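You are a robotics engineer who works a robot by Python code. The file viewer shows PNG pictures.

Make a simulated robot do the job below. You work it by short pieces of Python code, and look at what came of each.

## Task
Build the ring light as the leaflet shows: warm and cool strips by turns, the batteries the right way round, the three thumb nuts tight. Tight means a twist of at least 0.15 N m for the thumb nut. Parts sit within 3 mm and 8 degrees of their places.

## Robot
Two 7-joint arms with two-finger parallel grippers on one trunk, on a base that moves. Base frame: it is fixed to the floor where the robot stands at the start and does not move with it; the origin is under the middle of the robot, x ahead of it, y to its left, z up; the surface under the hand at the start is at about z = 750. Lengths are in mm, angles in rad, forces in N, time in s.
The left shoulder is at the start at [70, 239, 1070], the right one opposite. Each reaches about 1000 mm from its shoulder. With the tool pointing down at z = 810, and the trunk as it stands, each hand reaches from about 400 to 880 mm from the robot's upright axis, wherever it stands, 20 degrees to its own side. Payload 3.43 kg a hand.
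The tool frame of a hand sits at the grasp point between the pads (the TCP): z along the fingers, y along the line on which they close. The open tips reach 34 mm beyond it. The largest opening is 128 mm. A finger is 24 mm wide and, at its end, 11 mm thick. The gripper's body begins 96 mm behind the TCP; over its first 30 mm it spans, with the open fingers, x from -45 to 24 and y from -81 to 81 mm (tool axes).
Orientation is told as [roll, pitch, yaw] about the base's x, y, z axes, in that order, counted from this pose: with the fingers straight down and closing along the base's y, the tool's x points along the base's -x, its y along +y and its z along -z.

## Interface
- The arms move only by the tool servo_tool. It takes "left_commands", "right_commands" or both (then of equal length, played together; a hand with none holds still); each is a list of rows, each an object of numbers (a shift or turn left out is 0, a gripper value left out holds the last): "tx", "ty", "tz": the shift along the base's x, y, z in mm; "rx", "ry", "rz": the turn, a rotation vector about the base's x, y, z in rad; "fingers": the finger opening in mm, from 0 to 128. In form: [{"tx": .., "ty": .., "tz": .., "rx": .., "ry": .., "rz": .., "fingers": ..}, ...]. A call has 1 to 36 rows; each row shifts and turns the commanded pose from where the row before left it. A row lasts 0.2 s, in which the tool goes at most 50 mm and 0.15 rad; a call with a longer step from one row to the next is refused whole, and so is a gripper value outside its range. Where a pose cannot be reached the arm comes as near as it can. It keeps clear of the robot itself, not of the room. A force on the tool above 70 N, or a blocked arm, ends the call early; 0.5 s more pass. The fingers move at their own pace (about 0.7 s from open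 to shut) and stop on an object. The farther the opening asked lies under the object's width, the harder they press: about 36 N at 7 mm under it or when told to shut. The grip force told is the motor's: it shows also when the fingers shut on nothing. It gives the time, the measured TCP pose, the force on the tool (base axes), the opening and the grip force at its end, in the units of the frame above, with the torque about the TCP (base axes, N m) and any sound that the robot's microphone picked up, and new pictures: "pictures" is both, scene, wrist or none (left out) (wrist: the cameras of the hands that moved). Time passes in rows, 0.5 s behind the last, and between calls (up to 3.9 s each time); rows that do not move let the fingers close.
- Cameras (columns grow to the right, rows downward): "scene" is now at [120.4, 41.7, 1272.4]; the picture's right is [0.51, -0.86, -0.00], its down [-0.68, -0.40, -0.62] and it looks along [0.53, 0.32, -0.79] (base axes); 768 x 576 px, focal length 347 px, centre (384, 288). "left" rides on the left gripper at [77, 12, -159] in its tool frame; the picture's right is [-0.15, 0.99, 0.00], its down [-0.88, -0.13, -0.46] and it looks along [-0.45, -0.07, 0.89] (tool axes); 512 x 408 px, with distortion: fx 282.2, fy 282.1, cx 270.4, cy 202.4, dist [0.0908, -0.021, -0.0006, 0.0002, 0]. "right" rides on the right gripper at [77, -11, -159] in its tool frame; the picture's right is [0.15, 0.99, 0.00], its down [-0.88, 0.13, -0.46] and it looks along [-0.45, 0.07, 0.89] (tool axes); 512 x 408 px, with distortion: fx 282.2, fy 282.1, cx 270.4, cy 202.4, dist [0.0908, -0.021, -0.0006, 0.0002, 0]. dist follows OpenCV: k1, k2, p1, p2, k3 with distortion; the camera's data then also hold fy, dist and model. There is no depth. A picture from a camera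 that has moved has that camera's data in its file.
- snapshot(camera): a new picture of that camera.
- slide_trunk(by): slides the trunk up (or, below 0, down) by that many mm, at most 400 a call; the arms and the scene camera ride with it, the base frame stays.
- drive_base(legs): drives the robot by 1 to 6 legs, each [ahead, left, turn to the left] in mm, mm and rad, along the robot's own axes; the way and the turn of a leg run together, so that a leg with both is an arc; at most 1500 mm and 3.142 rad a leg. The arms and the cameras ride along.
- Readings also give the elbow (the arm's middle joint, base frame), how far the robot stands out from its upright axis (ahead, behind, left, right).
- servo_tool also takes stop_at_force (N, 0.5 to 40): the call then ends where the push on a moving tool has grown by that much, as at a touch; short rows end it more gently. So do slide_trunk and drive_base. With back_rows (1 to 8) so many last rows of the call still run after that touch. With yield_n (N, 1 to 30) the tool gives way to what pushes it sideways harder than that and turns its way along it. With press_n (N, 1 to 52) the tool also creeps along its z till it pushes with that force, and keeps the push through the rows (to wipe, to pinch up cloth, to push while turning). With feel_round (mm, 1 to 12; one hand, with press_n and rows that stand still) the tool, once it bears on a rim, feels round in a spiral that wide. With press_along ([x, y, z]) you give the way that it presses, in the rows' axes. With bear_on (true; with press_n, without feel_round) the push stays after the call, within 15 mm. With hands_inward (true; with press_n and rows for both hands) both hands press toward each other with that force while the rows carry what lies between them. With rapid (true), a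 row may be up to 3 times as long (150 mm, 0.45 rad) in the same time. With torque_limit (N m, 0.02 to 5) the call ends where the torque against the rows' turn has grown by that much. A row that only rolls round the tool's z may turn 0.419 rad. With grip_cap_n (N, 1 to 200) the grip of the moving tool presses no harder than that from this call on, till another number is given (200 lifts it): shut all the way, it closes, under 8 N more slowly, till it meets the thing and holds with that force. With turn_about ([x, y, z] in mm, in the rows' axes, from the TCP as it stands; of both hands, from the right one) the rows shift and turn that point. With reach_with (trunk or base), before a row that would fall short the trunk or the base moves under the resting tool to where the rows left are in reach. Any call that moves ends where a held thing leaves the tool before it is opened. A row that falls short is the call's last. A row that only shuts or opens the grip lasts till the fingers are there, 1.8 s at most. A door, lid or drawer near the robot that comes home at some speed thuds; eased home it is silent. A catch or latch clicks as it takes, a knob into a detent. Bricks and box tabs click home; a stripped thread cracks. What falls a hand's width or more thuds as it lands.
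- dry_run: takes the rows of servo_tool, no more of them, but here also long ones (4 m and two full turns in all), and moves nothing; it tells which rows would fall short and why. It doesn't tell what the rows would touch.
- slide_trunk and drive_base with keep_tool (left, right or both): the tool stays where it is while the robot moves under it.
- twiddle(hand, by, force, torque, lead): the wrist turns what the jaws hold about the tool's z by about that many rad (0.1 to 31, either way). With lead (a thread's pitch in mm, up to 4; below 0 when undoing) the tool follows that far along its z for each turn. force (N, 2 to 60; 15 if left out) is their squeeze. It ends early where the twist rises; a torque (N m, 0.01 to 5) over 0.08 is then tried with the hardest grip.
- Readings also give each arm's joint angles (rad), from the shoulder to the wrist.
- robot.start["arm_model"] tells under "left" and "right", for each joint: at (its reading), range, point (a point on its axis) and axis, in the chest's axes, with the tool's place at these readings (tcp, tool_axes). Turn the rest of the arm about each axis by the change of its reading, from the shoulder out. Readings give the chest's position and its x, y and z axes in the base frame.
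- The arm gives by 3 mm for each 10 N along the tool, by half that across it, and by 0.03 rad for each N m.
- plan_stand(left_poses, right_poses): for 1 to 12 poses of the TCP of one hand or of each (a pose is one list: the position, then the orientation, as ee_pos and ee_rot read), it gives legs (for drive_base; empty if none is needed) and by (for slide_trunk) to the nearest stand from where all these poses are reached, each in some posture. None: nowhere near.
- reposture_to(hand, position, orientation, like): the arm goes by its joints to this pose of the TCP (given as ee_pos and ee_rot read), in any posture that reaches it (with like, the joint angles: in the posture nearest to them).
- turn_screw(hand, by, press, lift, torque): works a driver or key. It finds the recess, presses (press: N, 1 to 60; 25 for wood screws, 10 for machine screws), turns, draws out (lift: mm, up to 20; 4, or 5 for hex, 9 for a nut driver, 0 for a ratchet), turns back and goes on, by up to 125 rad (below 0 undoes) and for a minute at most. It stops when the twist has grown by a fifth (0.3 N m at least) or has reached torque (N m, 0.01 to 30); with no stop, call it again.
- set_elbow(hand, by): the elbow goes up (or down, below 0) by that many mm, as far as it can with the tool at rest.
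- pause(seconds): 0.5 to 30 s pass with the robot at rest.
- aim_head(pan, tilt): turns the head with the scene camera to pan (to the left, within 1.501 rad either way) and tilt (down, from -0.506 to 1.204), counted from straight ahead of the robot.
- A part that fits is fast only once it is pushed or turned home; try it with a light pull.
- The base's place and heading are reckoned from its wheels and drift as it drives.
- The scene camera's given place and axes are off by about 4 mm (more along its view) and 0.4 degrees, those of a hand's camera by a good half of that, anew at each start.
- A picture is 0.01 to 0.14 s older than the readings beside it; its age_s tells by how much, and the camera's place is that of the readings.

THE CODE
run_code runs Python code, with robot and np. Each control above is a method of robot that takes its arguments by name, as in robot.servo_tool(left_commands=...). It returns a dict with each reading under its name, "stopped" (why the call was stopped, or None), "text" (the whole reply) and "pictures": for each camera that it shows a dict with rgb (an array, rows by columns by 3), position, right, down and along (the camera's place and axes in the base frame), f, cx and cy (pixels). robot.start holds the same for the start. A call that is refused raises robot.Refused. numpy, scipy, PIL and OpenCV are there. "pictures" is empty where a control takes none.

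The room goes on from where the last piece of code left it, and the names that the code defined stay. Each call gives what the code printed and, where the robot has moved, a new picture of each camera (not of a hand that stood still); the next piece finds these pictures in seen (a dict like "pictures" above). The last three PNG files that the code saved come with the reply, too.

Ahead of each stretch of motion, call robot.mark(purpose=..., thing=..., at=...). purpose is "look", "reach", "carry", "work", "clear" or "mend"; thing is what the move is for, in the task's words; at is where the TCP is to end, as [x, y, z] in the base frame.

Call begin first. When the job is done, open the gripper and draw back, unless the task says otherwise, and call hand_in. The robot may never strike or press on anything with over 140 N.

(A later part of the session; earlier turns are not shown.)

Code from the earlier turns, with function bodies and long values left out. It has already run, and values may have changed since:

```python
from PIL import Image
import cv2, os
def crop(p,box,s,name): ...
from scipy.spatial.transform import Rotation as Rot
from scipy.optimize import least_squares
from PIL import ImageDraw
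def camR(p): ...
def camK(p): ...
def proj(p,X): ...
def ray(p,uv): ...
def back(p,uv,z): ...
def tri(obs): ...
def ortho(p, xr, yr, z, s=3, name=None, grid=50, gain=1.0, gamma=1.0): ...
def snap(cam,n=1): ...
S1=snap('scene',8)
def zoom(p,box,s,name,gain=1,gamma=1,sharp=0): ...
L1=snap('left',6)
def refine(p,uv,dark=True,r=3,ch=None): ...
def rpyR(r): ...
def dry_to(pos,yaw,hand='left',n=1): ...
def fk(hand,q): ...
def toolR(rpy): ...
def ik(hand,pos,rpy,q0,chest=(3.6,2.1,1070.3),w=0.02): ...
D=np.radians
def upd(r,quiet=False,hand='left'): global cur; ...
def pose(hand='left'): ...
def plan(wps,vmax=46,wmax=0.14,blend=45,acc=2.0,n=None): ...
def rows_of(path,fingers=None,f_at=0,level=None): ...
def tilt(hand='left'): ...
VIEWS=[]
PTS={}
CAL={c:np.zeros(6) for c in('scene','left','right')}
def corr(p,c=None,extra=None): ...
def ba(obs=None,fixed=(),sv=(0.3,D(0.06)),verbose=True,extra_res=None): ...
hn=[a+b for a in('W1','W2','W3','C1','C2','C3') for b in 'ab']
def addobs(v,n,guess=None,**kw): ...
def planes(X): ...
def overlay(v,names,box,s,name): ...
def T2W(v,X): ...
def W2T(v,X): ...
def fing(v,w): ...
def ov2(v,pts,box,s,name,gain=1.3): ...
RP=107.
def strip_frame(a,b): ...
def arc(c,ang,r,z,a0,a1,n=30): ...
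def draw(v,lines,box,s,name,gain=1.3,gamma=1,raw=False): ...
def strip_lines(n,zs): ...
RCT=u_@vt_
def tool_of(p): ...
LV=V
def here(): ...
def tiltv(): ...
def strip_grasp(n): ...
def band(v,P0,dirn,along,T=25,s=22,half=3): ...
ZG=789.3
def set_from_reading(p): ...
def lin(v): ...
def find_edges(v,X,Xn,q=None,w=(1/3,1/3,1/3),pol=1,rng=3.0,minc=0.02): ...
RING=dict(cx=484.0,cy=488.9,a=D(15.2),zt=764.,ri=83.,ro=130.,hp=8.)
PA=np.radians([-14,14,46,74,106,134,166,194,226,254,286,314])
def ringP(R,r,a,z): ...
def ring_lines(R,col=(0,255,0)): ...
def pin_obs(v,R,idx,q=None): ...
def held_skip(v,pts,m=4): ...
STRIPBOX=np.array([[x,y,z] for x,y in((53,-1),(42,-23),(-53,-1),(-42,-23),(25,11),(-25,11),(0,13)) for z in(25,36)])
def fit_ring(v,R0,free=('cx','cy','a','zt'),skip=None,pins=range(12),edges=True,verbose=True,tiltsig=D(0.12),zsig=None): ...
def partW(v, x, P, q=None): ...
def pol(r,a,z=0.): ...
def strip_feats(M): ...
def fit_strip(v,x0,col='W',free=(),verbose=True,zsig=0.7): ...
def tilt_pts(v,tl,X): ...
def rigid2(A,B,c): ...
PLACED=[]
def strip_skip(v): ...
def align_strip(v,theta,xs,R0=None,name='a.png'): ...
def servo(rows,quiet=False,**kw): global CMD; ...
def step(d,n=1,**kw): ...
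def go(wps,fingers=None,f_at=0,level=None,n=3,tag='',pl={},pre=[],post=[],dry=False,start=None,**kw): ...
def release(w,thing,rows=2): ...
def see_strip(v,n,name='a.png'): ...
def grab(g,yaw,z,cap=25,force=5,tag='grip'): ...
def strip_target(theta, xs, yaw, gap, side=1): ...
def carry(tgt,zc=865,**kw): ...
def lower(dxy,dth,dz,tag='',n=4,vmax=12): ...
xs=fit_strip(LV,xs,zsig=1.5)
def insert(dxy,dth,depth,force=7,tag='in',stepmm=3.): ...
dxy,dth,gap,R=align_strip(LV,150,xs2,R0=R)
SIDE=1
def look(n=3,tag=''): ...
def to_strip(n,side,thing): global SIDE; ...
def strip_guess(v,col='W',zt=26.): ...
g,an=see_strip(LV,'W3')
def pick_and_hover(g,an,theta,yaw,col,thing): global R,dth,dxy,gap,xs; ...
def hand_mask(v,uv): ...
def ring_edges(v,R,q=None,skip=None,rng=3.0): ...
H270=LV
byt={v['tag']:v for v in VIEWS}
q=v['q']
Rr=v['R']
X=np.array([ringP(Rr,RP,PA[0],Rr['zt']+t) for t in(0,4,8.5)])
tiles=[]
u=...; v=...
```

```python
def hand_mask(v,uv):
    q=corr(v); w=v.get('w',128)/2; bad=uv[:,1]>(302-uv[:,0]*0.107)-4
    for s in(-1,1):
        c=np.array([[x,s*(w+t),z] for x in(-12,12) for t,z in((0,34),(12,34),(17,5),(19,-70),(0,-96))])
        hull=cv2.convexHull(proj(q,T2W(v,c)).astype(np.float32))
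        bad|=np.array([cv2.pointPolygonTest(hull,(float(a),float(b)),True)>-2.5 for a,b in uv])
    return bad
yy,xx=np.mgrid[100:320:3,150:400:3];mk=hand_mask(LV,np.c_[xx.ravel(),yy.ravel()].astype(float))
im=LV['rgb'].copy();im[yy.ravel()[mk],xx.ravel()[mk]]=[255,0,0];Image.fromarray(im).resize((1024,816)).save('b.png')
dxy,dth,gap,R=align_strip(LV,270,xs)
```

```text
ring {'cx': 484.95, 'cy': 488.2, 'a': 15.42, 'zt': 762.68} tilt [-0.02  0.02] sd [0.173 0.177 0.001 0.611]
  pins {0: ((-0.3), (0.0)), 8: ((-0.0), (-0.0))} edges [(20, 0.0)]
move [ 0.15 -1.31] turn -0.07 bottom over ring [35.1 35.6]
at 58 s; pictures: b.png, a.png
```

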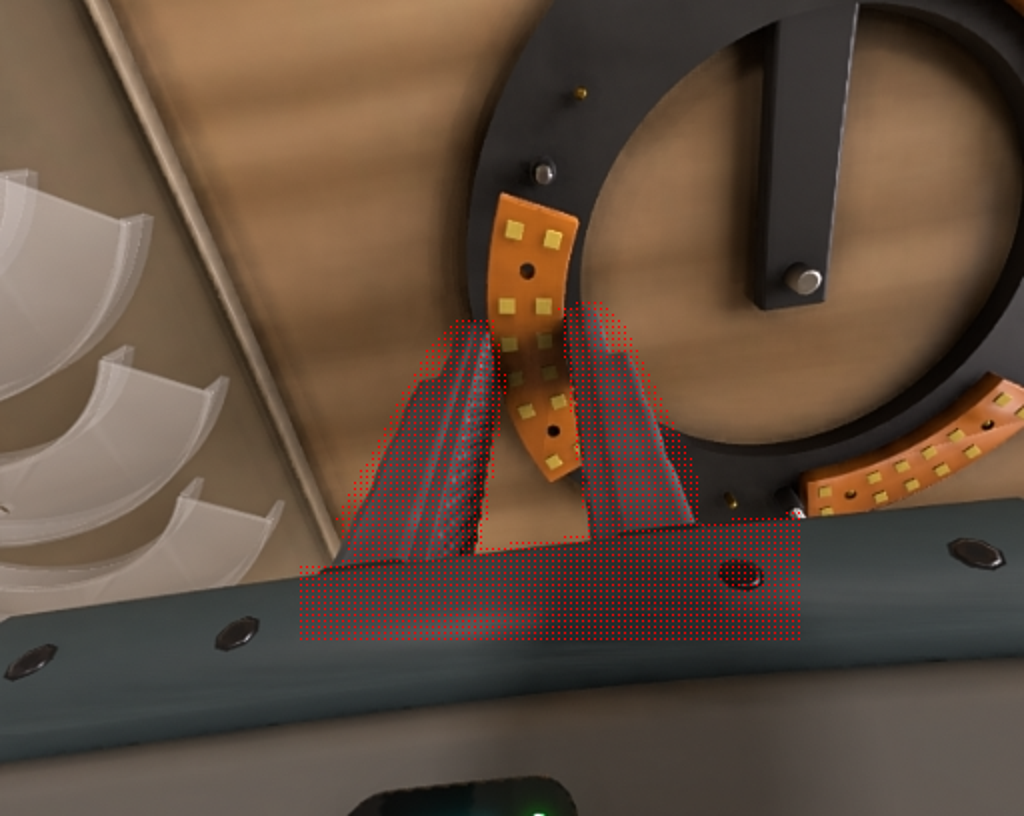

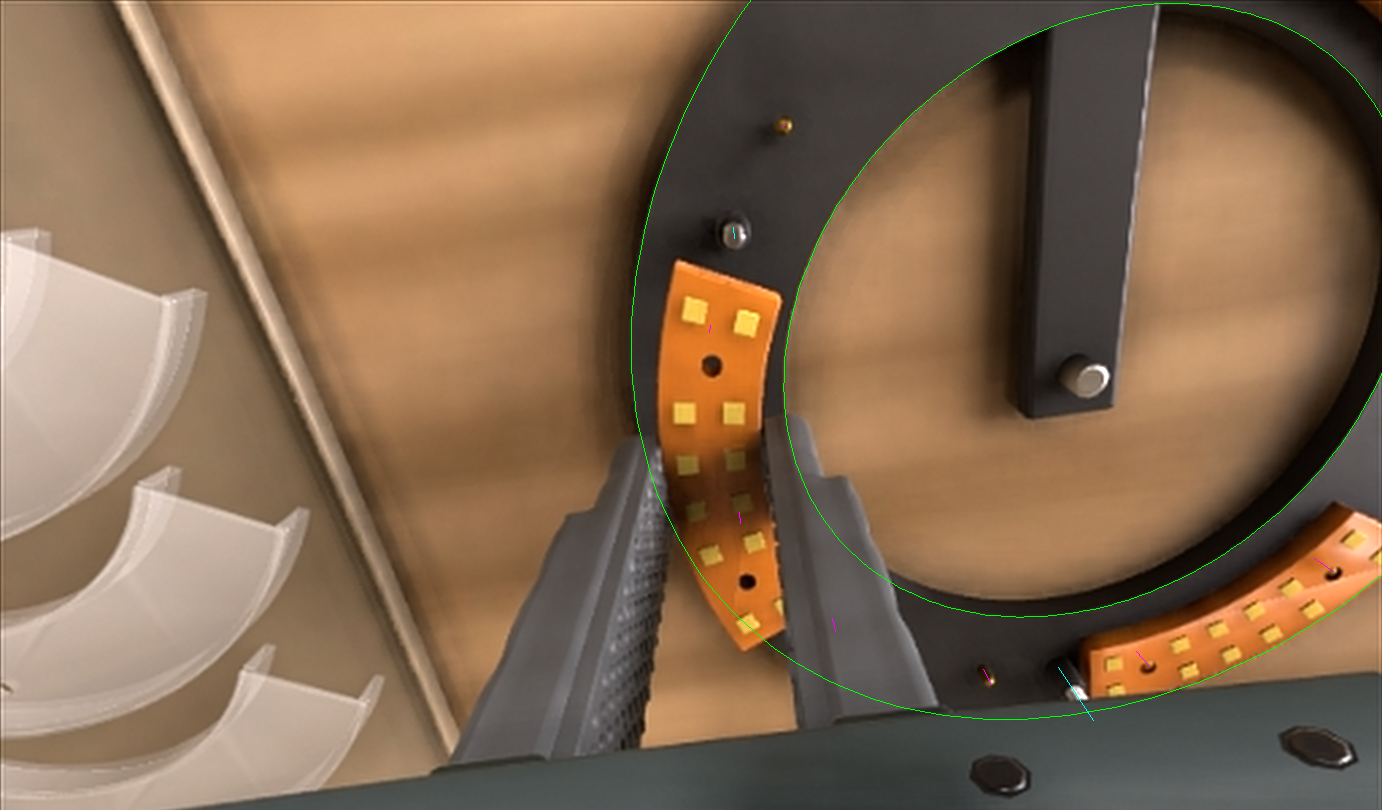

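```python
def fit_ring(v,R0,free=('cx','cy','a','zt'),skip=None,pins=range(12),edges=True,verbose=True,tiltsig=D(0.12),zsig=None,extra=None):
    R=dict(R0); tl=np.zeros(2); q0=corr(v)
    def cam(tl):
        Rm=Rot.from_rotvec([tl[0],tl[1],0]).as_matrix(); q=dict(q0)
        q['position']=v['tcp']+Rm@(q0['position']-v['tcp']); q['right'],q['down'],q['along']=camR(q0)@Rm.T; return q
    for it in range(3):
        q=cam(tl); po=pin_obs(v,R,pins,q)
        if skip is not None: po={i:o for i,o in po.items() if not skip(np.array([o[0]-o[1]*(o[2]+3),o[0]+o[1]*(o[2]+3)])).any()}
        eo=ring_edges(v,R,q,skip,rng=5. if it==0 else 2.5) if edges else []
        def f(x,split=False):
            r=dict(R);r.update(zip(free,x[2:]));q=cam(x[:2]);res=[x[:2]/tiltsig,[(r['a']-RING['a'])/D(0.2),(r['cx']-RING['cx'])/5,(r['cy']-RING['cy'])/5]];pe=[];ee=[]
            if zsig: res.append([(r['zt']-RING['zt'])/zsig])
            for i,(c,ax,L) in po.items():
                e=proj(q,ringP(r,RP,PA[i],r['zt']+r['hp']/2))-c; e=np.array([e@ax,e[0]*ax[1]-e[1]*ax[0]]); pe.append(e)
                res.append(e/np.array([0.2+0.08*L,0.2]))
            for key,aa,u,n in eo:
                if len(aa)==0: continue
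                e=((proj(q,ringP(r,r[key],aa,r['zt']))-u)*n).sum(1); ee.append(e); res.append(e/0.6)
            return (pe,ee) if split else np.concatenate(res)
        s=least_squares(f,np.r_[tl,[R[k] for k in free]],loss='soft_l1',x_scale='jac')
        tl=s.x[:2];R.update(zip(free,s.x[2:]))
    pe,ee=f(s.x,True); cov=np.linalg.pinv(s.jac.T@s.jac); R['sd']=np.sqrt(np.diag(cov))[2:]; R['npins']=len(po)
    if verbose:
        print('ring',{k:round(float(np.degrees(R[k]) if k=='a' else R[k]),2) for k in free},'tilt',np.degrees(tl).round(2),'sd',R['sd'].round(3))
        print('  pins',{i:tuple(float(k) for k in e.round(1)) for i,e in zip(po,pe)},'edges',[(len(e),float(np.median(np.abs(e)).round(2))) for e in ee])
    v['R'],v['q'],v['tl']=R,cam(tl),tl
    return R,cam(tl),tl
def seat_strip(theta,col):
    global xs,dxy,dth,gap,R
    lower(dxy,dth,-(gap-12.5),'low%d'%theta)
    xs=fit_strip(LV,xs,col,zsig=1.0); dxy,dth,gap,R=align_strip(LV,theta,xs,R0=R,name='c.png')
    if np.linalg.norm(dxy)>2.2 or R['sd'][:2].max()>0.6 or gap<8.5: print('check first'); return
    insert(dxy,dth,gap+8)
    xs2=fit_strip(LV,xs,col); dxy,dth,gap,R=align_strip(LV,theta,xs2,R0=R)
    zoom(LV,(215,85,305,270),5,'b.png',gain=1.2)
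seat_strip(270,'W')
```

```text
t 59.9 stop None | pos [514.  384.9 809.4] rot [-0.06 -0.29 15.24] F [0.7, -0.3, -0.9] M [0.0, 0.02, 0.0] w 25.7 g 23.5 q [ 0.96  1.1  -1.25  1.94  1.23 -1.44  1.08]
    left joints allow a turn about the tool's z of: [4.014, -1.92]
  err [ 1.35 -0.49 -0.98] 0.01 rows 5 tilt [ 0.02 -0.29]
strip [-0.5  -0.72 25.  ] [ 0.16 -0.91  0.16] {} [(24, 0.14, 0.14), (24, 0.03, 0.14), (32, -0.03, 0.09), (14, 0.25, 0.09), (5, -0.04, 0.05)]
ring {'cx': 486.31, 'cy': 487.05, 'a': 15.3, 'zt': 762.36} tilt [0.01 0.01] sd [0.242 0.172 0.003 0.586]
  pins {8: (-0.1, 0.1)} edges [(21, 0.09), (2, 0.28)]
move [-0.14 -0.5 ] turn -0.11 bottom over ring [11.7 12.4]
t 62.1 stop stopped in row 8 (left hand): the force on the tool changed by as much as was asked; the commanded pose now lies on the row's line, as far along as the tool got | pos [515.2 384.6 796. ] rot [-0.06 -0.29 15.24] F [0.3, -0.2, -1.1] M [0.02, 0.01, 0.01] w 25.7 g 23.6 q [ 0.94  1.09 -1.26  1.92  1.21 -1.43  1.08]
    left joints allow a turn about the tool's z of: [4.014, -1.92] | stopped in row 8 (left hand): the force on the tool changed by as much as was asked; the commanded pose now lies on the row's line, as far along as the tool got
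strip [-0.34 -0.7  24.74] [ 0.18 -0.77  0.09] {} [(24, 0.05, 0.16), (24, -0.02, 0.12), (32, -0.01, 0.1), (14, 0.22, 0.09), (5, -0.07, 0.05)]
ring {'cx': 487.2, 'cy': 486.99, 'a': 15.33, 'zt': 761.98} tilt [0.01 0.  ] sd [0.229 0.186 0.003 0.665]
  pins {8: (-0.1, 0.0)} edges [(23, 0.1)]
move [-0.27 -0.21] turn -0.09 bottom over ring [-1.  -0.5]
at 62 s; pictures: scene, left, c.png, a.png, b.png
```

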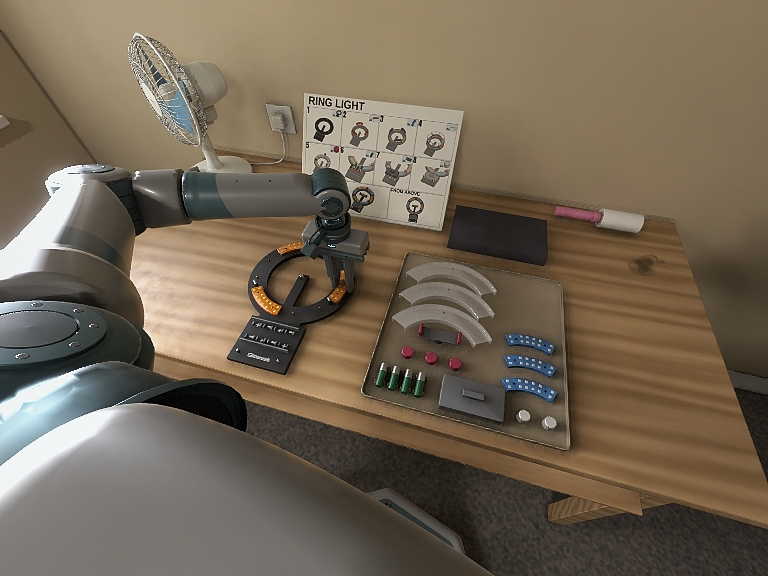

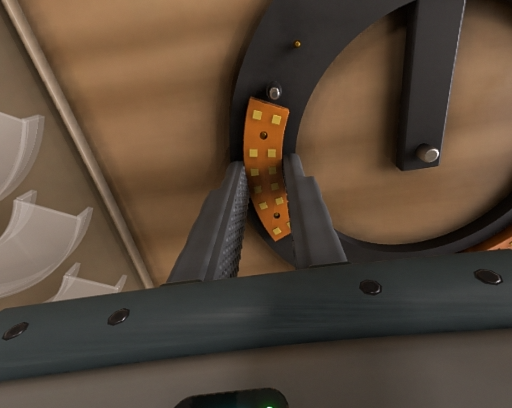

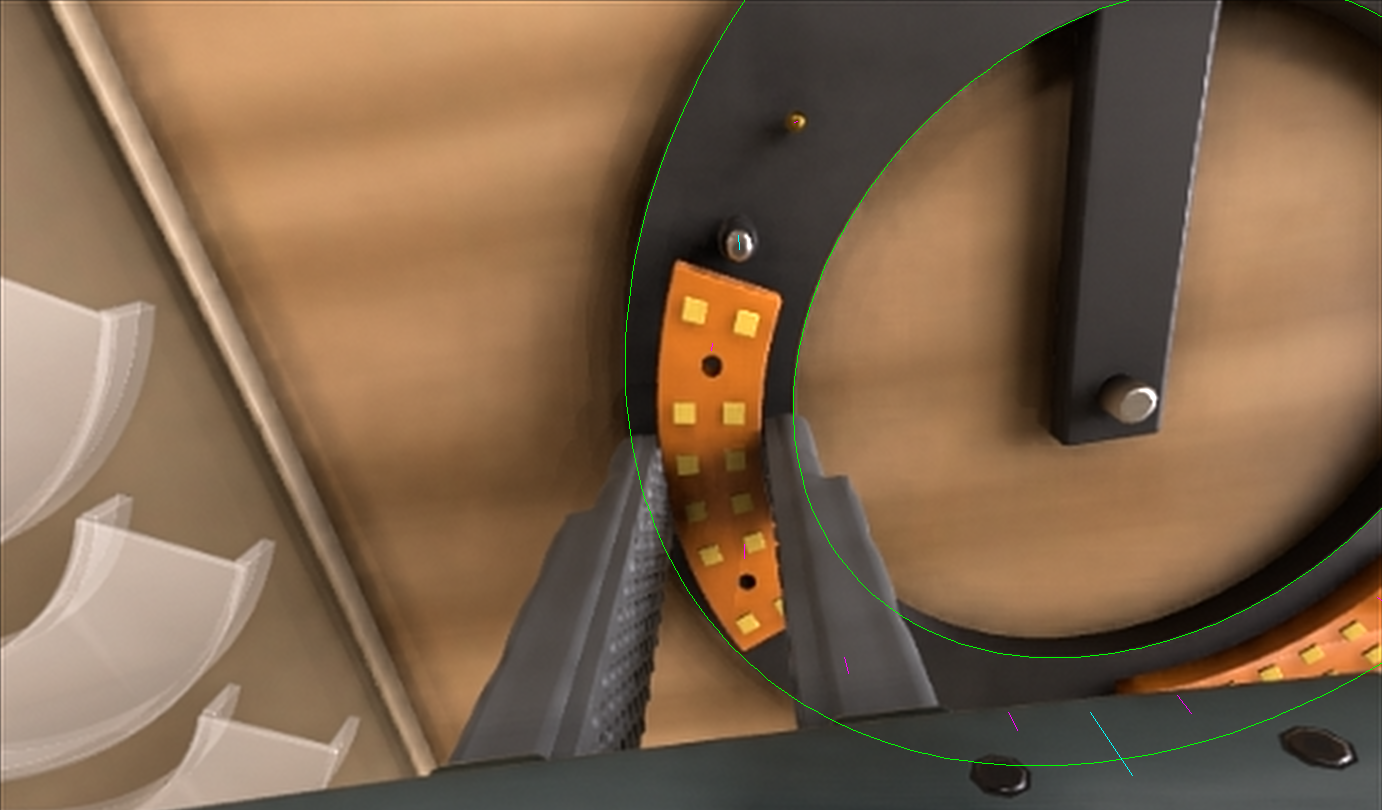

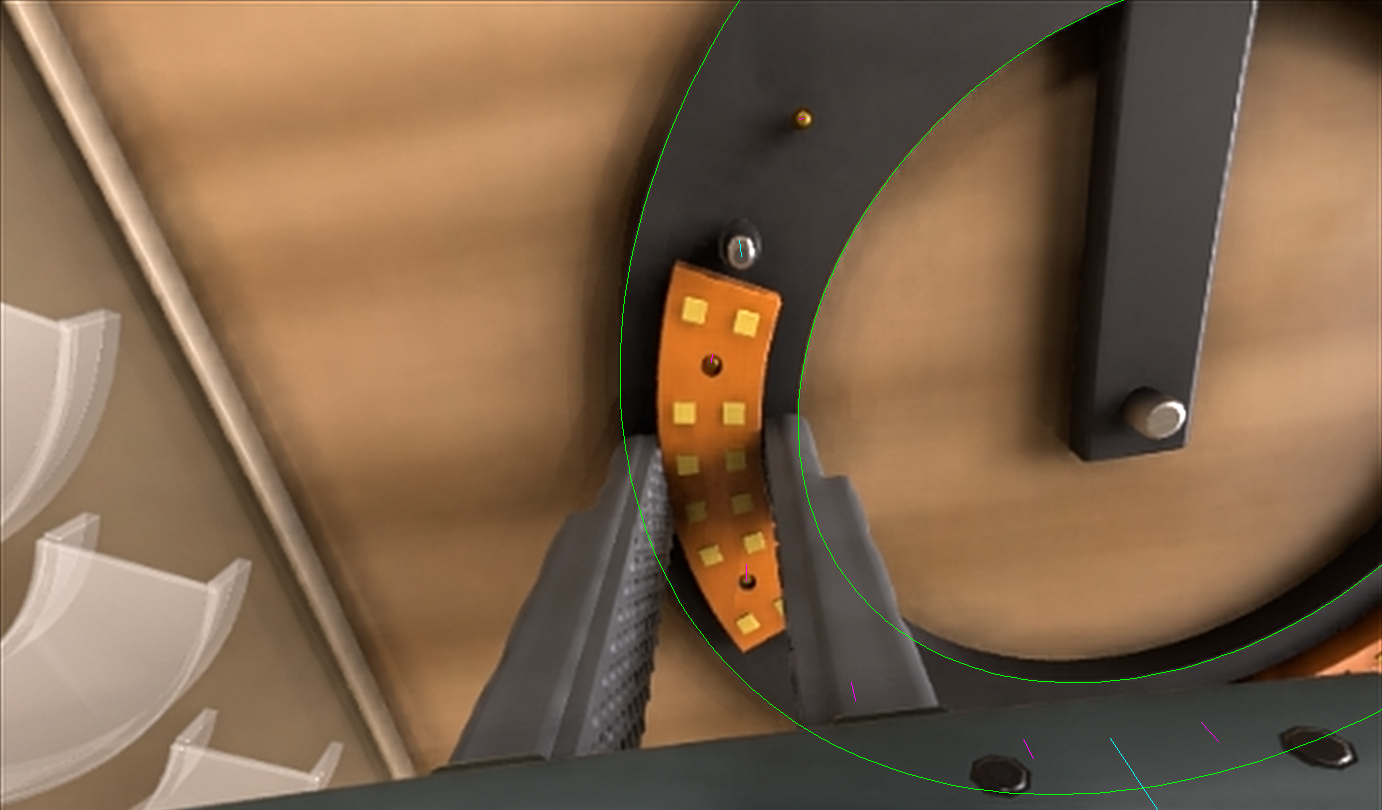

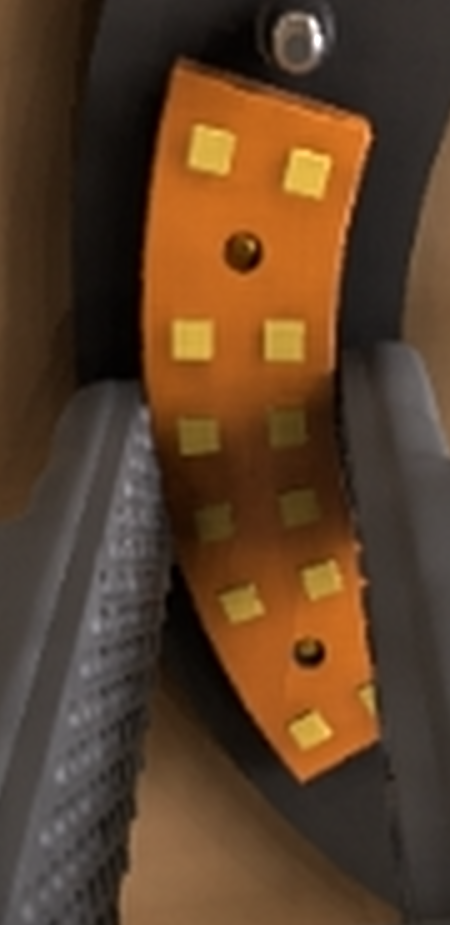

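```python
PLACED.append(270)
def RF(R,P):
    P=np.asarray(P,float); c,s=np.cos(R['a']),np.sin(R['a'])
    return np.stack([R['cx']+c*P[...,0]-s*P[...,1],R['cy']+s*P[...,0]+c*P[...,1],R['zt']+P[...,2]],-1)
def toRF(R,X):
    X=np.asarray(X,float); c,s=np.cos(R['a']),np.sin(R['a']); dx=X[...,0]-R['cx'];dy=X[...,1]-R['cy']
    return np.stack([c*dx+s*dy,-s*dx+c*dy,X[...,2]-R['zt']],-1)
def seg(a,b,n): return np.linspace(np.array(a,float),np.array(b,float),n)
def spoke_feats(M):
    return [(seg([-78,M['sw'],M['sz']],[-14,M['sw'],M['sz']],14),[0,1,0]),(seg([-78,-M['sw'],M['sz']],[-14,-M['sw'],M['sz']],14),[0,-1,0]),(seg([M['se'],-8,M['sz']],[M['se'],8,M['sz']],6),[1,0,0])]
SP=dict(sw=11.5,se=11.5,sz=0.)
def seg_obs(v,R,q,feats,skip=None,rng=3,w=(.7,.3,0),minc=0.02):
    out=[]
    for P,nrm in feats:
        X=RF(R,P);Xn=RF(R,P+np.array(nrm)); u,n,ok=find_edges(v,X,Xn,q,w=w,rng=rng,minc=minc)
        ok&=(((q['position']-X)*(Xn-X)).sum(1)<-3)&~hand_mask(v,u)
        if skip is not None: ok&=~skip(u)
        out.append((u,n,ok))
    return out
byt={v['tag']:v for v in VIEWS}
for tg in('hov30','low30c','hov150b','low150','hov270','low270'):
    v=byt[tg];R_,q=v['R'],v['q']; print(tg,end=': ')
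    for (P,nrm),(u,n,ok) in zip(spoke_feats(SP),seg_obs(v,R_,q,spoke_feats(SP),held_skip(v,STRIPBOX*[1,v.get('side',1),1]))):
        if ok.sum()>2:
            B=toRF(R_,back(q,u[ok],R_['zt'])); k=0 if nrm[0] else 1
            sl=(toRF(R_,q['position'])-P.mean(0)); print(nrm,ok.sum(),B[:,k].mean().round(2),B[:,k].std().round(2),'slope',(sl[k]/sl[2]).round(2),end=' | ')
    print()
```

```text
hov30: [0, -1, 0] 5 -11.94 0.12 slope 0.6 | 
low30c: [0, -1, 0] 6 -11.71 0.14 slope 0.67 | 
hov150b: [0, 1, 0] 14 11.34 0.07 slope -0.06 | [1, 0, 0] 6 12.55 0.11 slope -0.7 | 
low150: [0, 1, 0] 12 11.23 0.08 slope -0.08 | [1, 0, 0] 6 12.51 0.29 slope -0.75 | 
hov270: [0, 1, 0] 14 11.18 0.15 slope -0.46 | [1, 0, 0] 6 13.23 0.07 slope -0.38 | 
low270: [0, 1, 0] 14 11.03 0.09 slope -0.52 | [1, 0, 0] 6 12.97 0.1 slope -0.42 |
at 62 s; pictures: none, as the robot has not moved
```

```python
def orthoR(v,ur,vr,z,s=6,name=None,grid=10,gain=1.4,q=None,R=None,gamma=1):
    q=v['q'] if q is None else q; R=v['R'] if R is None else R
    us=ur[1]-(np.arange(int((ur[1]-ur[0])*s))+.5)/s; vs=vr[1]-(np.arange(int((vr[1]-vr[0])*s))+.5)/s
    Y,X=np.meshgrid(vs,us); u=proj(q,RF(R,np.stack([X,Y,np.full_like(X,z)],-1))).astype(np.float32)
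    im=cv2.remap(v['rgbf'],u[...,0],u[...,1],cv2.INTER_CUBIC)
    I=Image.fromarray(np.clip(255*(np.clip(im,0,255)*gain/255)**gamma,0,255).astype(np.uint8)); d=ImageDraw.Draw(I)
    if grid:
        for x in range(int(np.ceil(ur[0]/grid))*grid,int(ur[1])+1,grid):
            d.text((2,(ur[1]-x)*s-11),str(x),fill=(255,255,0))
            for y in range(int(np.ceil(vr[0]/grid))*grid,int(vr[1])+1,grid):
                a,b=(vr[1]-y)*s,(ur[1]-x)*s; d.line([a-2,b,a+2,b],fill=(0,255,255)); d.line([a,b-2,a,b+2],fill=(0,255,255))
        for y in range(int(np.ceil(vr[0]/grid))*grid,int(vr[1])+1,grid): d.text(((vr[1]-y)*s+2,2),str(y),fill=(255,255,0))
    if name: I.save(name)
    return I
in150=[v for v in VIEWS if v['tag']=='in'][0]
sv_=PLACED[:];PLACED[:]=[30]
fit_ring(in150,RING,skip=strip_skip(in150),pins=[0,3,4,7,8,9],zsig=1.0);PLACED[:]=sv_
fit_ring(L1,RING,zsig=1.5)
orthoR(byt['hov150b'],(-250,-115),(-75,75),0,7,'a.png');orthoR(in150,(-250,-115),(-75,75),0,7,'b.png')
qS=corr(S1); RS=dict(RING)
fit_ring.__globals__['hand_mask_']=hand_mask
S1['tcp']=S1['position'];orthoR(S1,(-250,-115),(-75,75),0,7,'c.png',q=qS,R=dict(RING,cx=484,cy=488.7,zt=764))
```

```text
ring {'cx': 485.59, 'cy': 488.66, 'a': 15.44, 'zt': 762.49} tilt [-0.02 -0.01] sd [0.114 0.1   0.001 0.307]
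  pins {4: (-0.1, 0.0), 7: (0.0, 0.0), 8: (0.0, -0.0)} edges [(7, 0.09), (9, 0.04)]
ring {'cx': 485.41, 'cy': 489.25, 'a': 15.36, 'zt': 763.12} tilt [ 0.14 -0.11] sd [0.552 0.621 0.001 0.248]
  pins {0: (-0.1, -0.0), 1: (-0.1, 0.1), 2: (-0.3, -0.2), 3: (-0.3, -0.1), 4: (-0.4, -0.0), 5: (-0.4, -0.0), 6: (-0.1, 0.1), 7: (0.0, -0.2), 8: (-0.1, -0.1), 9: (-0.1, 0.0), 10: (-0.1, -0.1), 11: (-0.2, 0.0)} edges [(115, 0.1)]
at 62 s; pictures: a.png, b.png, c.png
```

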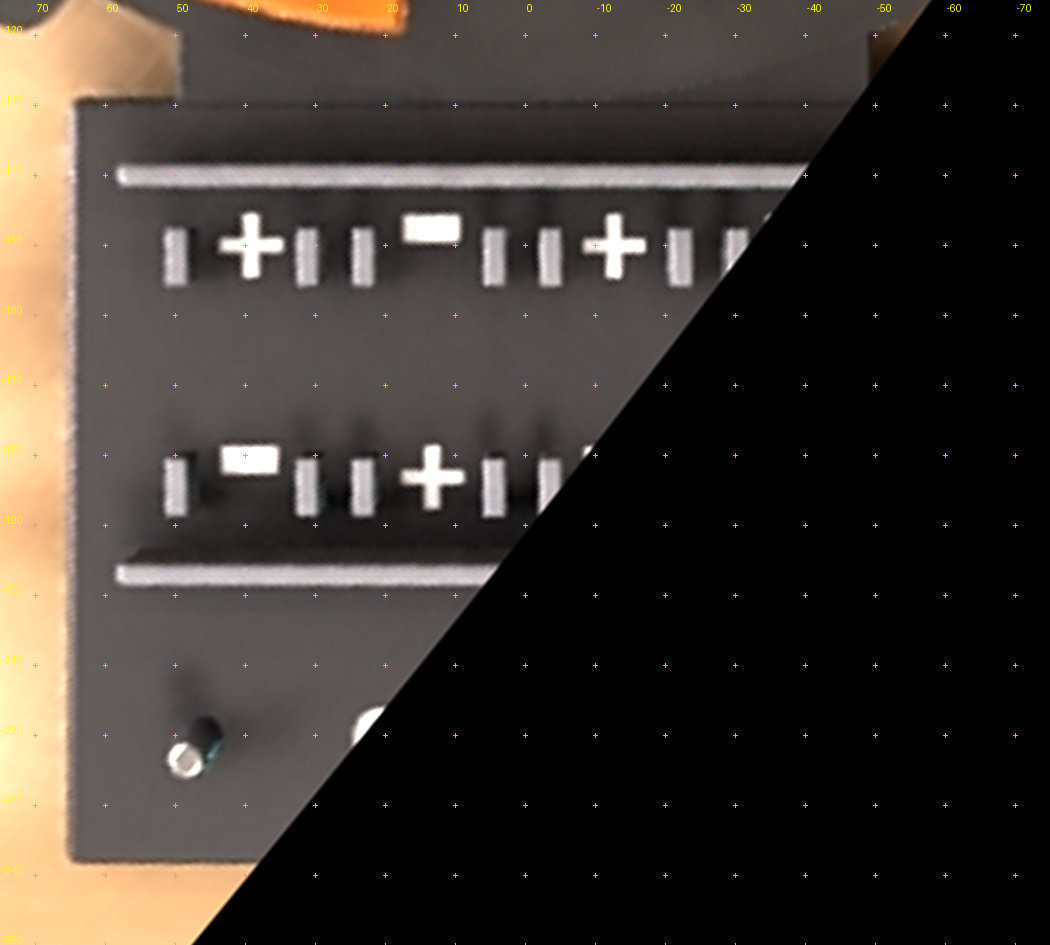

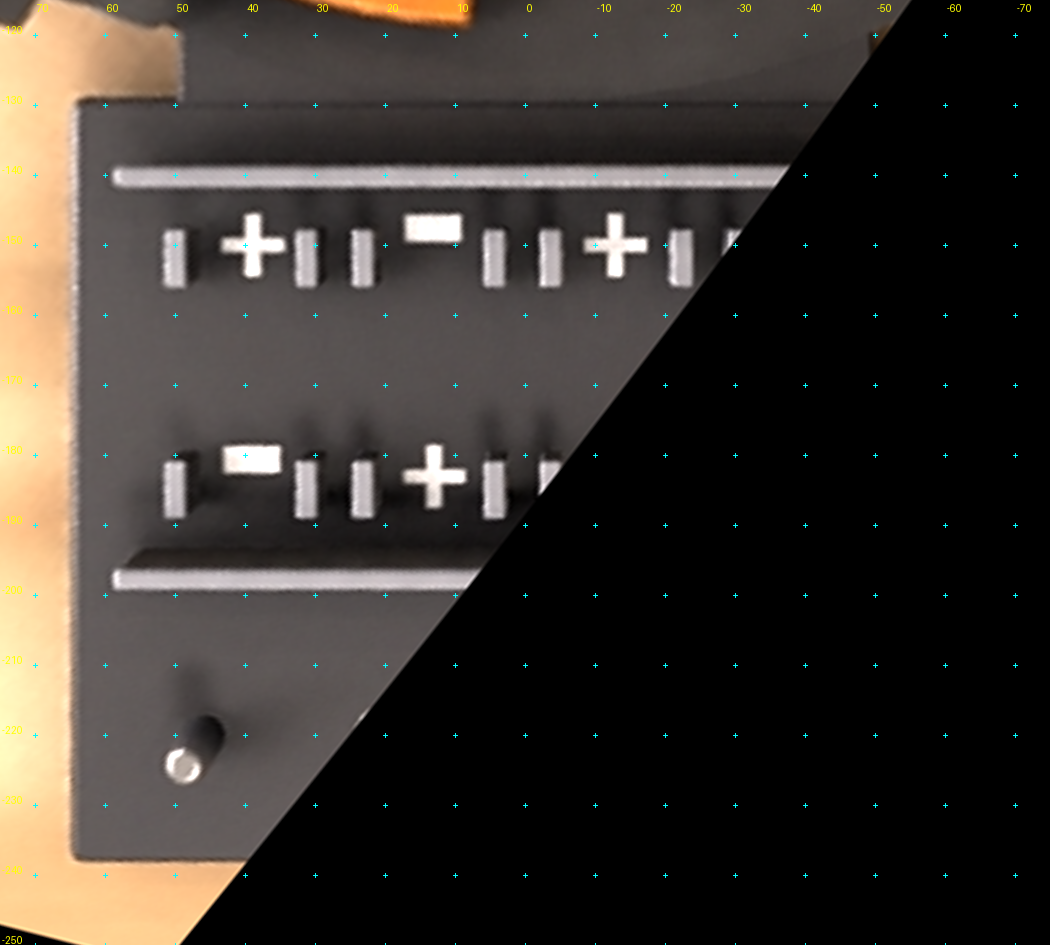

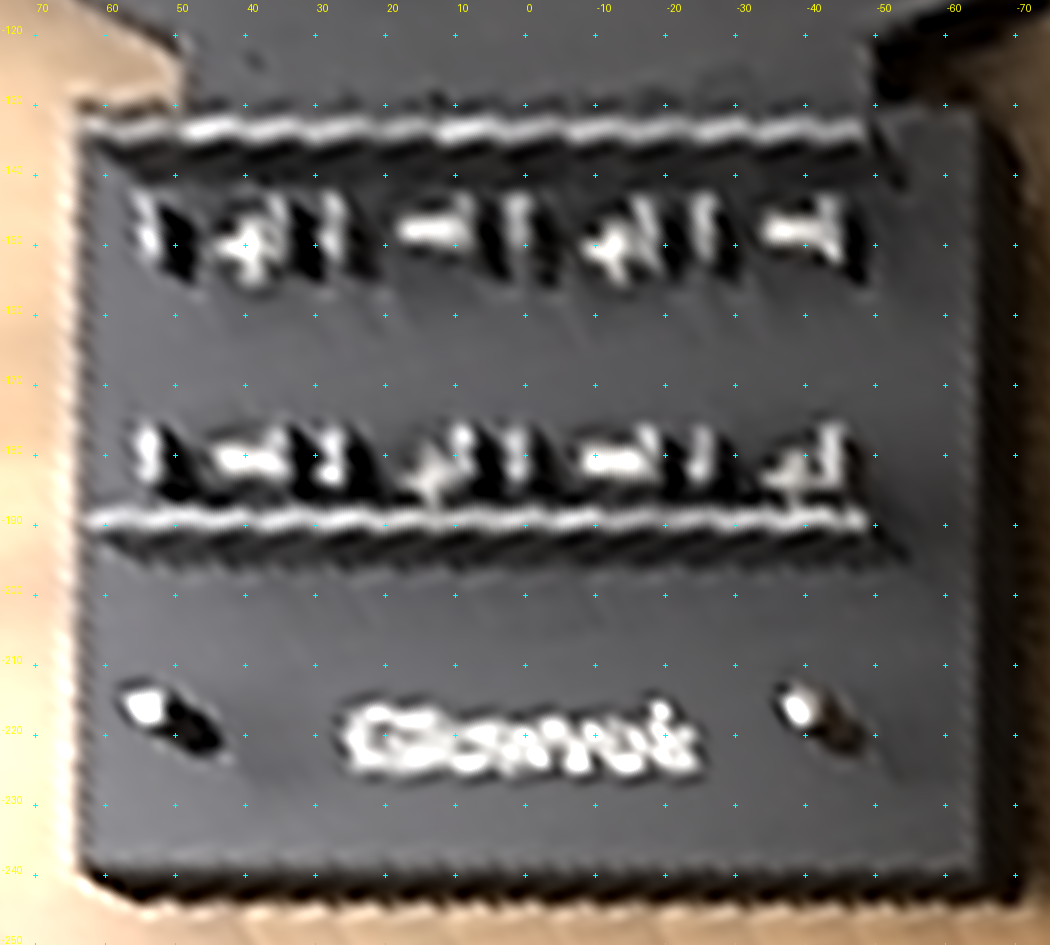

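```python
def rect(c,a,b,n=2,m=0.9,sig=0.7):
    F=[]
    for s in(1,-1):
        F.append((seg([c[0]+s*a,c[1]-b+m,0.3],[c[0]+s*a,c[1]+b-m,0.3],n),np.array([-s,0,0.]),sig,False))
        F.append((seg([c[0]-a+m,c[1]+s*b,0.3],[c[0]+a-m,c[1]+s*b,0.3],2),np.array([0,-s,0.]),sig,False))
    return F
def plus(c,sig=0.7):
    F=[]
    for s in(1,-1):
        F.append((np.array([[c[0]+s*1.1,c[1]+t,0.3] for t in(-3,3)]),np.array([-s,0,0.]),sig,False))
        F.append((np.array([[c[0]+t,c[1]+s*1.1,0.3] for t in(-3,3)]),np.array([0,-s,0.]),sig,False))
    return F
MARK={0:[(-150,39),(-180.6,39)],1:[(-183,13),(-147.6,13)],2:[(-150,-13),(-180.6,-13)],3:[(-183,-39),(-147.6,-39)]}
def mark_feats(slots=(0,1,2,3)):
    F=[]
    for k in slots: F+=plus(MARK[k][0])+rect(MARK[k][1],2.,4.,3)
    return F
def circ(c,r,z,sig,sil,n=16,inward=True):
    th=np.linspace(0,2*np.pi,n,endpoint=False);cs=np.c_[np.cos(th),np.sin(th),0*th]
    return (np.array([c[0],c[1],z])+r*cs,-cs if inward else cs,sig,sil)
SPOKE=[(seg([-78,s*11.3,0],[-14,s*11.3,0],12),np.array([0,s,0.]),1.6,True) for s in(1,-1)]+[(seg([12.8,-8,0],[12.8,8,0],5),np.array([1,0,0.]),1.6,True)]
STUD=[RP*np.array([np.cos(a),np.sin(a)]) for a in np.radians([0,120,240])]
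def fit_ring(v,R0,free=('cx','cy','a','zt'),skip=None,pins=range(12),edges=True,verbose=True,tiltsig=D(0.12),zsig=1.0,extra=(),rng0=4.):
    R=dict(R0); tl=np.zeros(2); q0=corr(v)
    def cam(tl):
        Rm=Rot.from_rotvec([tl[0],tl[1],0]).as_matrix(); q=dict(q0)
        q['position']=v['tcp']+Rm@(q0['position']-v['tcp']); q['right'],q['down'],q['along']=camR(q0)@Rm.T; return q
    for it in range(4):
        q=cam(tl); po=pin_obs(v,R,pins,q)
        if skip is not None: po={i:o for i,o in po.items() if not skip(np.array([o[0]-o[1]*(o[2]+3),o[0]+o[1]*(o[2]+3)])).any()}
        eo=ring_edges(v,R,q,skip,rng=rng0+1 if it==0 else 2.5) if edges else []
        xo=[]
        for P,N,sig,sil in extra:
            X=RF(R,P);Xn=RF(R,P+N); u,n,ok=find_edges(v,X,Xn,q,w=(.7,.3,0),rng=rng0 if it==0 else (2.5 if it==1 else 1.6),minc=0.02)
            if sil: ok&=(((q['position']-X)*(Xn-X)).sum(1)*(1 if sil is True else -1)<-3)
            if not ok.any(): continue
            ok&=~hand_mask(v,u)
            if skip is not None: ok&=~skip(u)
            if ok.any(): xo.append((P[ok],u[ok],n[ok],np.full(ok.sum(),sig)))
        if xo: xo=[np.concatenate([o[k] for o in xo]) for k in range(4)]
        def f(x,split=False):
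            r=dict(R);r.update(zip(free,x[2:]));q=cam(x[:2]);res=[x[:2]/tiltsig,[(r['a']-RING['a'])/D(0.2),(r['cx']-RING['cx'])/5,(r['cy']-RING['cy'])/5]];pe=[];ee=[]
            if zsig: res.append([(r['zt']-RING['zt'])/zsig])
            for i,(c,ax,L) in po.items():
                e=proj(q,ringP(r,RP,PA[i],r['zt']+r['hp']/2))-c; e=np.array([e@ax,e[0]*ax[1]-e[1]*ax[0]]); pe.append(e)
                res.append(e/np.array([0.2+0.08*L,0.2]))
            for key,aa,u,n in eo:
                if len(aa)==0: continue
                e=((proj(q,ringP(r,r[key],aa,r['zt']))-u)*n).sum(1); ee.append(e); res.append(e/0.6)
            if len(xo):
                e=((proj(q,RF(r,xo[0]))-xo[1])*xo[2]).sum(1); ee.append(e); res.append(e/xo[3])
            return (pe,ee) if split else np.concatenate(res)
        s=least_squares(f,np.r_[tl,[R[k] for k in free]],loss='soft_l1',x_scale='jac')
        tl=s.x[:2];R.update(zip(free,s.x[2:]))
    pe,ee=f(s.x,True); cov=np.linalg.pinv(s.jac.T@s.jac); R['sd']=np.sqrt(np.diag(cov))[2:]; R['npins']=len(po)
    if verbose:
        print('ring',{k:round(float(np.degrees(R[k]) if k=='a' else R[k]),2) for k in free},'tilt',np.degrees(tl).round(2),'sd',R['sd'].round(3))
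        print('  pins',{i:tuple(float(k) for k in e.round(1)) for i,e in zip(po,pe)},'edges',[(len(e),float(np.median(np.abs(e)).round(2))) for e in ee])
    v['R'],v['q'],v['tl']=R,cam(tl),tl
    return R,cam(tl),tl
def near_studs(v,R,lim=0.2):
    q=corr(v);F=[]
    for c in STUD:
        X=RF(R,[c[0],c[1],25.])
        if np.linalg.norm((X-q['position'])[:2])/(q['position'][2]-X[2])<lim: F.append(circ(c,2.9,24.,0.7,False))
    return F
def near_marks(v,R,slots=(0,1,2,3),lim=0.42):
    c=toRF(R,corr(v)['position']); return mark_feats([k for k in slots if abs(c[1]-MARK[k][0][1])/c[2]<lim and abs(c[0]+166)/c[2]<0.6])
def align_strip(v,theta,xs,R0=None,name='a.png',nopins=False):
    pins=[] if nopins else [i for i in range(12) if not any(abs((np.degrees(PA[i])-t+180)%360-180)<20 for t in PLACED)]
    R0=R0 or RING
    R,q,tl=fit_ring(v,R0,skip=strip_skip(v),pins=pins,zsig=0.9,extra=SPOKE+near_studs(v,R0)+near_marks(v,R0))
    A=tilt_pts(v,tl,partW(v,xs,[pol(RP,D(16),-10),pol(RP,D(-16),-10)]))
    B=ringP(R,RP,[D(theta+16),D(theta-16)],R['zt'])
    dxy,dth=rigid2(A,B,v['tcp']); gap=(A-B)[:,2]
    print('move',dxy.round(2),'turn',np.degrees(dth).round(2),'bottom over ring',gap.round(1))
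    if name: draw(q,ring_lines(R),(0,0,512,300),2.7,name,raw=True)
    return dxy,dth,gap.mean(),R
sv_=PLACED[:]
for tg,th,pl_ in(('low150',150,[30]),('hov270',270,[30,150]),('low270',270,[30,150]),('low30c',30,[])):
    PLACED[:]=pl_;v=byt[tg];x_=fit_strip(v,strip_guess(v),verbose=False)
    print(tg);align_strip(v,th,x_,name=None);align_strip(v,th,x_,name=None,nopins=True)
PLACED[:]=sv_
```

```text
holes in tool [26.79 -2.69 26.  ] [-32.19  -4.13  26.  ] 58.99
low150
ring {'cx': 486.62, 'cy': 488.31, 'a': 15.43, 'zt': 761.18} tilt [ 0.01 -0.03] sd [0.118 0.122 0.001 0.254]
  pins {4: (-0.1, -0.0), 7: (-0.3, -0.1), 8: (-0.1, 0.1)} edges [(5, 0.1), (15, 0.02), (58, 0.39)]
move [-1.18 -0.81] turn -0.12 bottom over ring [10.3 10.2]
ring {'cx': 486.53, 'cy': 488.33, 'a': 15.43, 'zt': 761.0} tilt [-0.    0.02] sd [0.173 0.172 0.001 0.344]
  pins {} edges [(5, 0.08), (15, 0.01), (58, 0.31)]
move [-1.24 -0.8 ] turn -0.12 bottom over ring [10.4 10.3]
holes in tool [28.69  3.31 26.  ] [-30.24   3.46  26.  ] 58.94
hov270
ring {'cx': 484.9, 'cy': 488.19, 'a': 15.39, 'zt': 762.35} tilt [-0.03  0.09] sd [0.197 0.163 0.001 0.521]
  pins {0: (-0.4, -0.1), 8: (0.0, -0.0)} edges [(21, 0.0), (33, 0.4)]
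move [ 0.02 -1.34] turn -0.1 bottom over ring [35.2 35.7]
ring {'cx': 485.13, 'cy': 488.15, 'a': 15.27, 'zt': 762.09} tilt [-0.01  0.02] sd [0.269 0.209 0.003 0.614]
  pins {} edges [(21, 0.1), (33, 0.31)]
move [-0.   -1.45] turn -0.22 bottom over ring [35.5 35.9]
holes in tool [28.71  3.29 26.  ] [-30.23   3.48  26.  ] 58.94
low270
ring {'cx': 486.44, 'cy': 486.99, 'a': 15.19, 'zt': 762.08} tilt [0.01 0.05] sd [0.217 0.14  0.002 0.449]
  pins {8: (-0.1, 0.1)} edges [(22, 0.1), (3, 0.22), (30, 0.25)]
move [-0.3  -0.62] turn -0.23 bottom over ring [11.8 12.3]
ring {'cx': 486.4, 'cy': 486.99, 'a': 15.21, 'zt': 762.12} tilt [0.01 0.04] sd [0.223 0.151 0.003 0.485]
  pins {} edges [(22, 0.1), (2, 0.25), (30, 0.21)]
move [-0.3  -0.61] turn -0.2 bottom over ring [11.8 12.3]
holes in tool [27.12 -2.73 26.  ] [-31.77  -3.96  26.  ] 58.9
low30c
ring {'cx': 486.28, 'cy': 488.46, 'a': 15.35, 'zt': 762.47} tilt [-0.03 -0.01] sd [0.146 0.115 0.001 0.33 ]
  pins {3: (0.0, -0.0), 4: (-0.2, 0.0), 9: (0.0, 0.0)} edges [(21, 0.08), (5, 0.51)]
move [-0.16 -0.29] turn 0.09 bottom over ring [12.  11.5]
ring {'cx': 486.44, 'cy': 488.18, 'a': 15.43, 'zt': 762.2} tilt [-0.01 -0.01] sd [0.355 0.596 0.003 0.478]
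  pins {} edges [(22, 0.05), (5, 0.2)]
move [-0.11 -0.49] turn 0.16 bottom over ring [12.3 11.7]
at 62 s; pictures: none, as the robot has not moved
```

```python
def to_strip(n,side,thing):
    global SIDE
    SIDE=side; g,an=strip_grasp(n); h=here(); y=an-side*np.pi/2
    robot.mark(purpose='reach',thing=thing,at=[g[0],g[1],ZG])
    go([[h[0],h[1],860,h[3]],[*g,860,y],[*g,810,y]],tag='pre'+n,pl=dict(acc=2.5),post=[dict(tz=0)])
    g,an=see_strip(LV,n); print(g-here()[:2],np.degrees(an-side*np.pi/2-here()[3])); return g,an
release(38,'warm strip')
g,an=to_strip('C1',-1,'cool strip')
```

```text
t 67.2 stop None | pos [599.7 -41.3 808.4] rot [  0.11  -0.11 105.54] F [0.9, -0.6, -0.1] M [0.0, 0.02, 0.02] w 38.2 g 0.0 q [ 1.    0.1  -1.18  1.44  0.95 -1.78  3.  ]
    left joints allow a turn about the tool's z of: [6.109, -0.175]
  err [-0.8   1.42 -1.6 ] -0.08 rows 17 tilt [0.08 0.14]
C1a [-0.5  0.5  0. ] C1b [-0.8  0.6  0. ] chord 58.98
[ 0.15203151 -0.88079459] -0.132925045841442
at 67 s; pictures: scene, left, a.png
```

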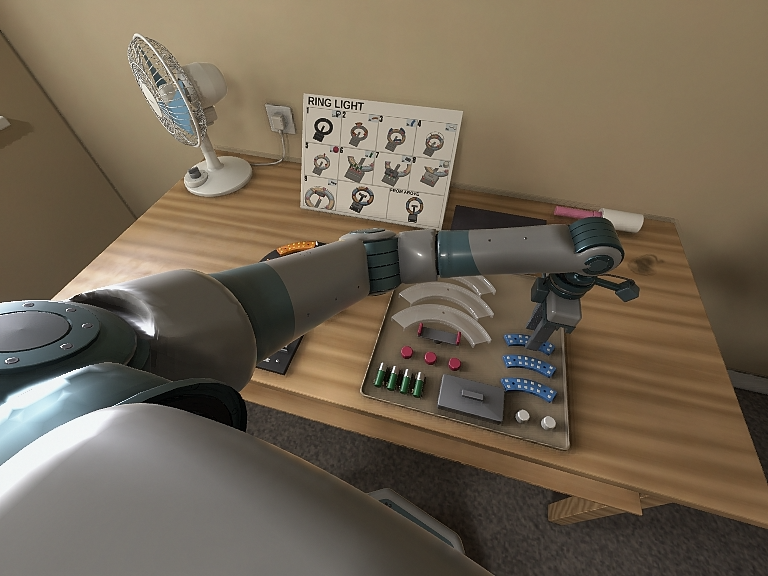

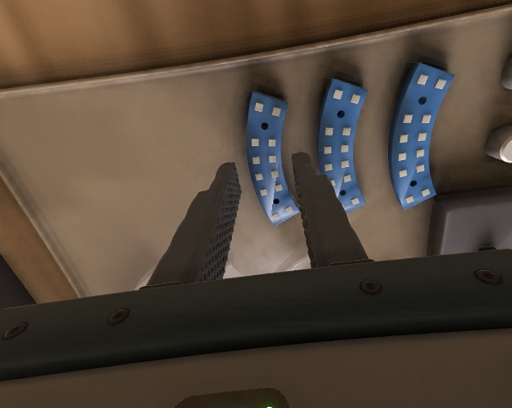

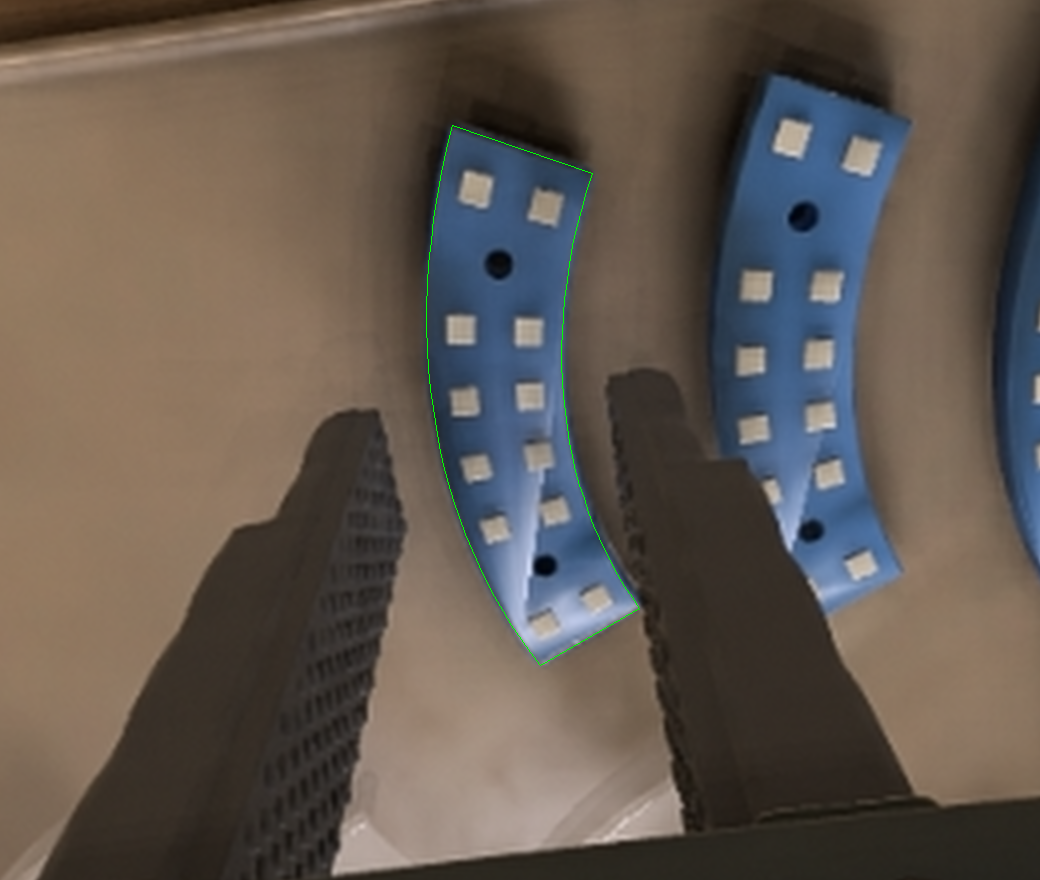

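```python
def pick_and_hover(g,an,theta,yaw,col,thing):
    global xs,dxy,dth,gap,R
    if not grab(g,an-SIDE*np.pi/2,789.7): return
    xs=fit_strip(LV,strip_guess(LV,col),col,zsig=1.5)
    t=strip_target(theta,xs,D(yaw),33,SIDE); print(t)
    robot.mark(purpose='carry',thing=thing,at=[t[0],t[1],797])
    carry(t,tag='hov%d'%theta,n=4,pl=dict(acc=2.5),post=[dict(tz=0)])
    xs=fit_strip(LV,xs,col,zsig=1.5); dxy,dth,gap,R=align_strip(LV,theta,xs)
pick_and_hover(g,an,210,-45,'C','cool strip')
```

```text
t 68.6 stop None | pos [599.  -44.4 790.7] rot [  0.11  -0.11 105.54] F [1.0, 0.9, -0.3] M [0.02, 0.05, 0.01] w 38.2 g 0.0 q [ 0.98  0.1  -1.18  1.41  0.93 -1.75  2.98]
    left joints allow a turn about the tool's z of: [6.109, -0.349]
t 69.3 stop None | pos [599.3 -44.9 790.4] rot [  0.17  -0.4  105.42] F [0.4, 0.4, 0.7] M [-0.01, -0.05, -0.01] w 25.4 g 23.9 q [ 0.98  0.09 -1.18  1.41  0.93 -1.75  2.98]
    left joints allow a turn about the tool's z of: [6.109, -0.349]
holes in tool [29.04  2.93 26.  ] [-29.45   3.9   26.  ] 58.5
strip [-0.83 -0.83 27.29] [ 0.87 -0.38  0.14] {} [(23, -0.08, 0.3), (24, -0.0, 0.08), (32, -0.17, 0.5), (14, 0.17, 0.19), (5, 0.16, 0.15)]
[411.21438618 413.05003076 832.4858153   -0.79299871]
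t 74.8 stop None | pos [410.2 414.4 832.7] rot [  0.    -0.23 -45.55] F [-0.4, 0.2, -0.2] M [0.01, -0.05, -0.01] w 25.4 g 22.7 q [ 1.    1.35 -1.4   2.22  1.24 -1.34  0.1 ]
    left joints allow a turn about the tool's z of: [3.142, -2.793]
  err [-1.01  1.35  0.21] -0.11 rows 24 tilt [-0.16 -0.16]
strip [-0.73 -0.75 26.84] [ 0.84 -0.91  0.16] {} [(24, 0.07, 0.12), (24, 0.02, 0.12), (32, -0.04, 0.12), (14, 0.26, 0.15), (5, -0.07, 0.07)]
ring {'cx': 485.54, 'cy': 487.27, 'a': 15.42, 'zt': 761.17} tilt [-0.01  0.06] sd [0.252 0.171 0.001 0.322]
  pins {0: (-0.6, -0.0), 11: (-0.1, 0.1)} edges [(12, 0.05), (59, 0.31)]
move [ 0.29 -2.31] turn 0.12 bottom over ring [34.3 35.1]
at 75 s; pictures: scene, left, a.png
```

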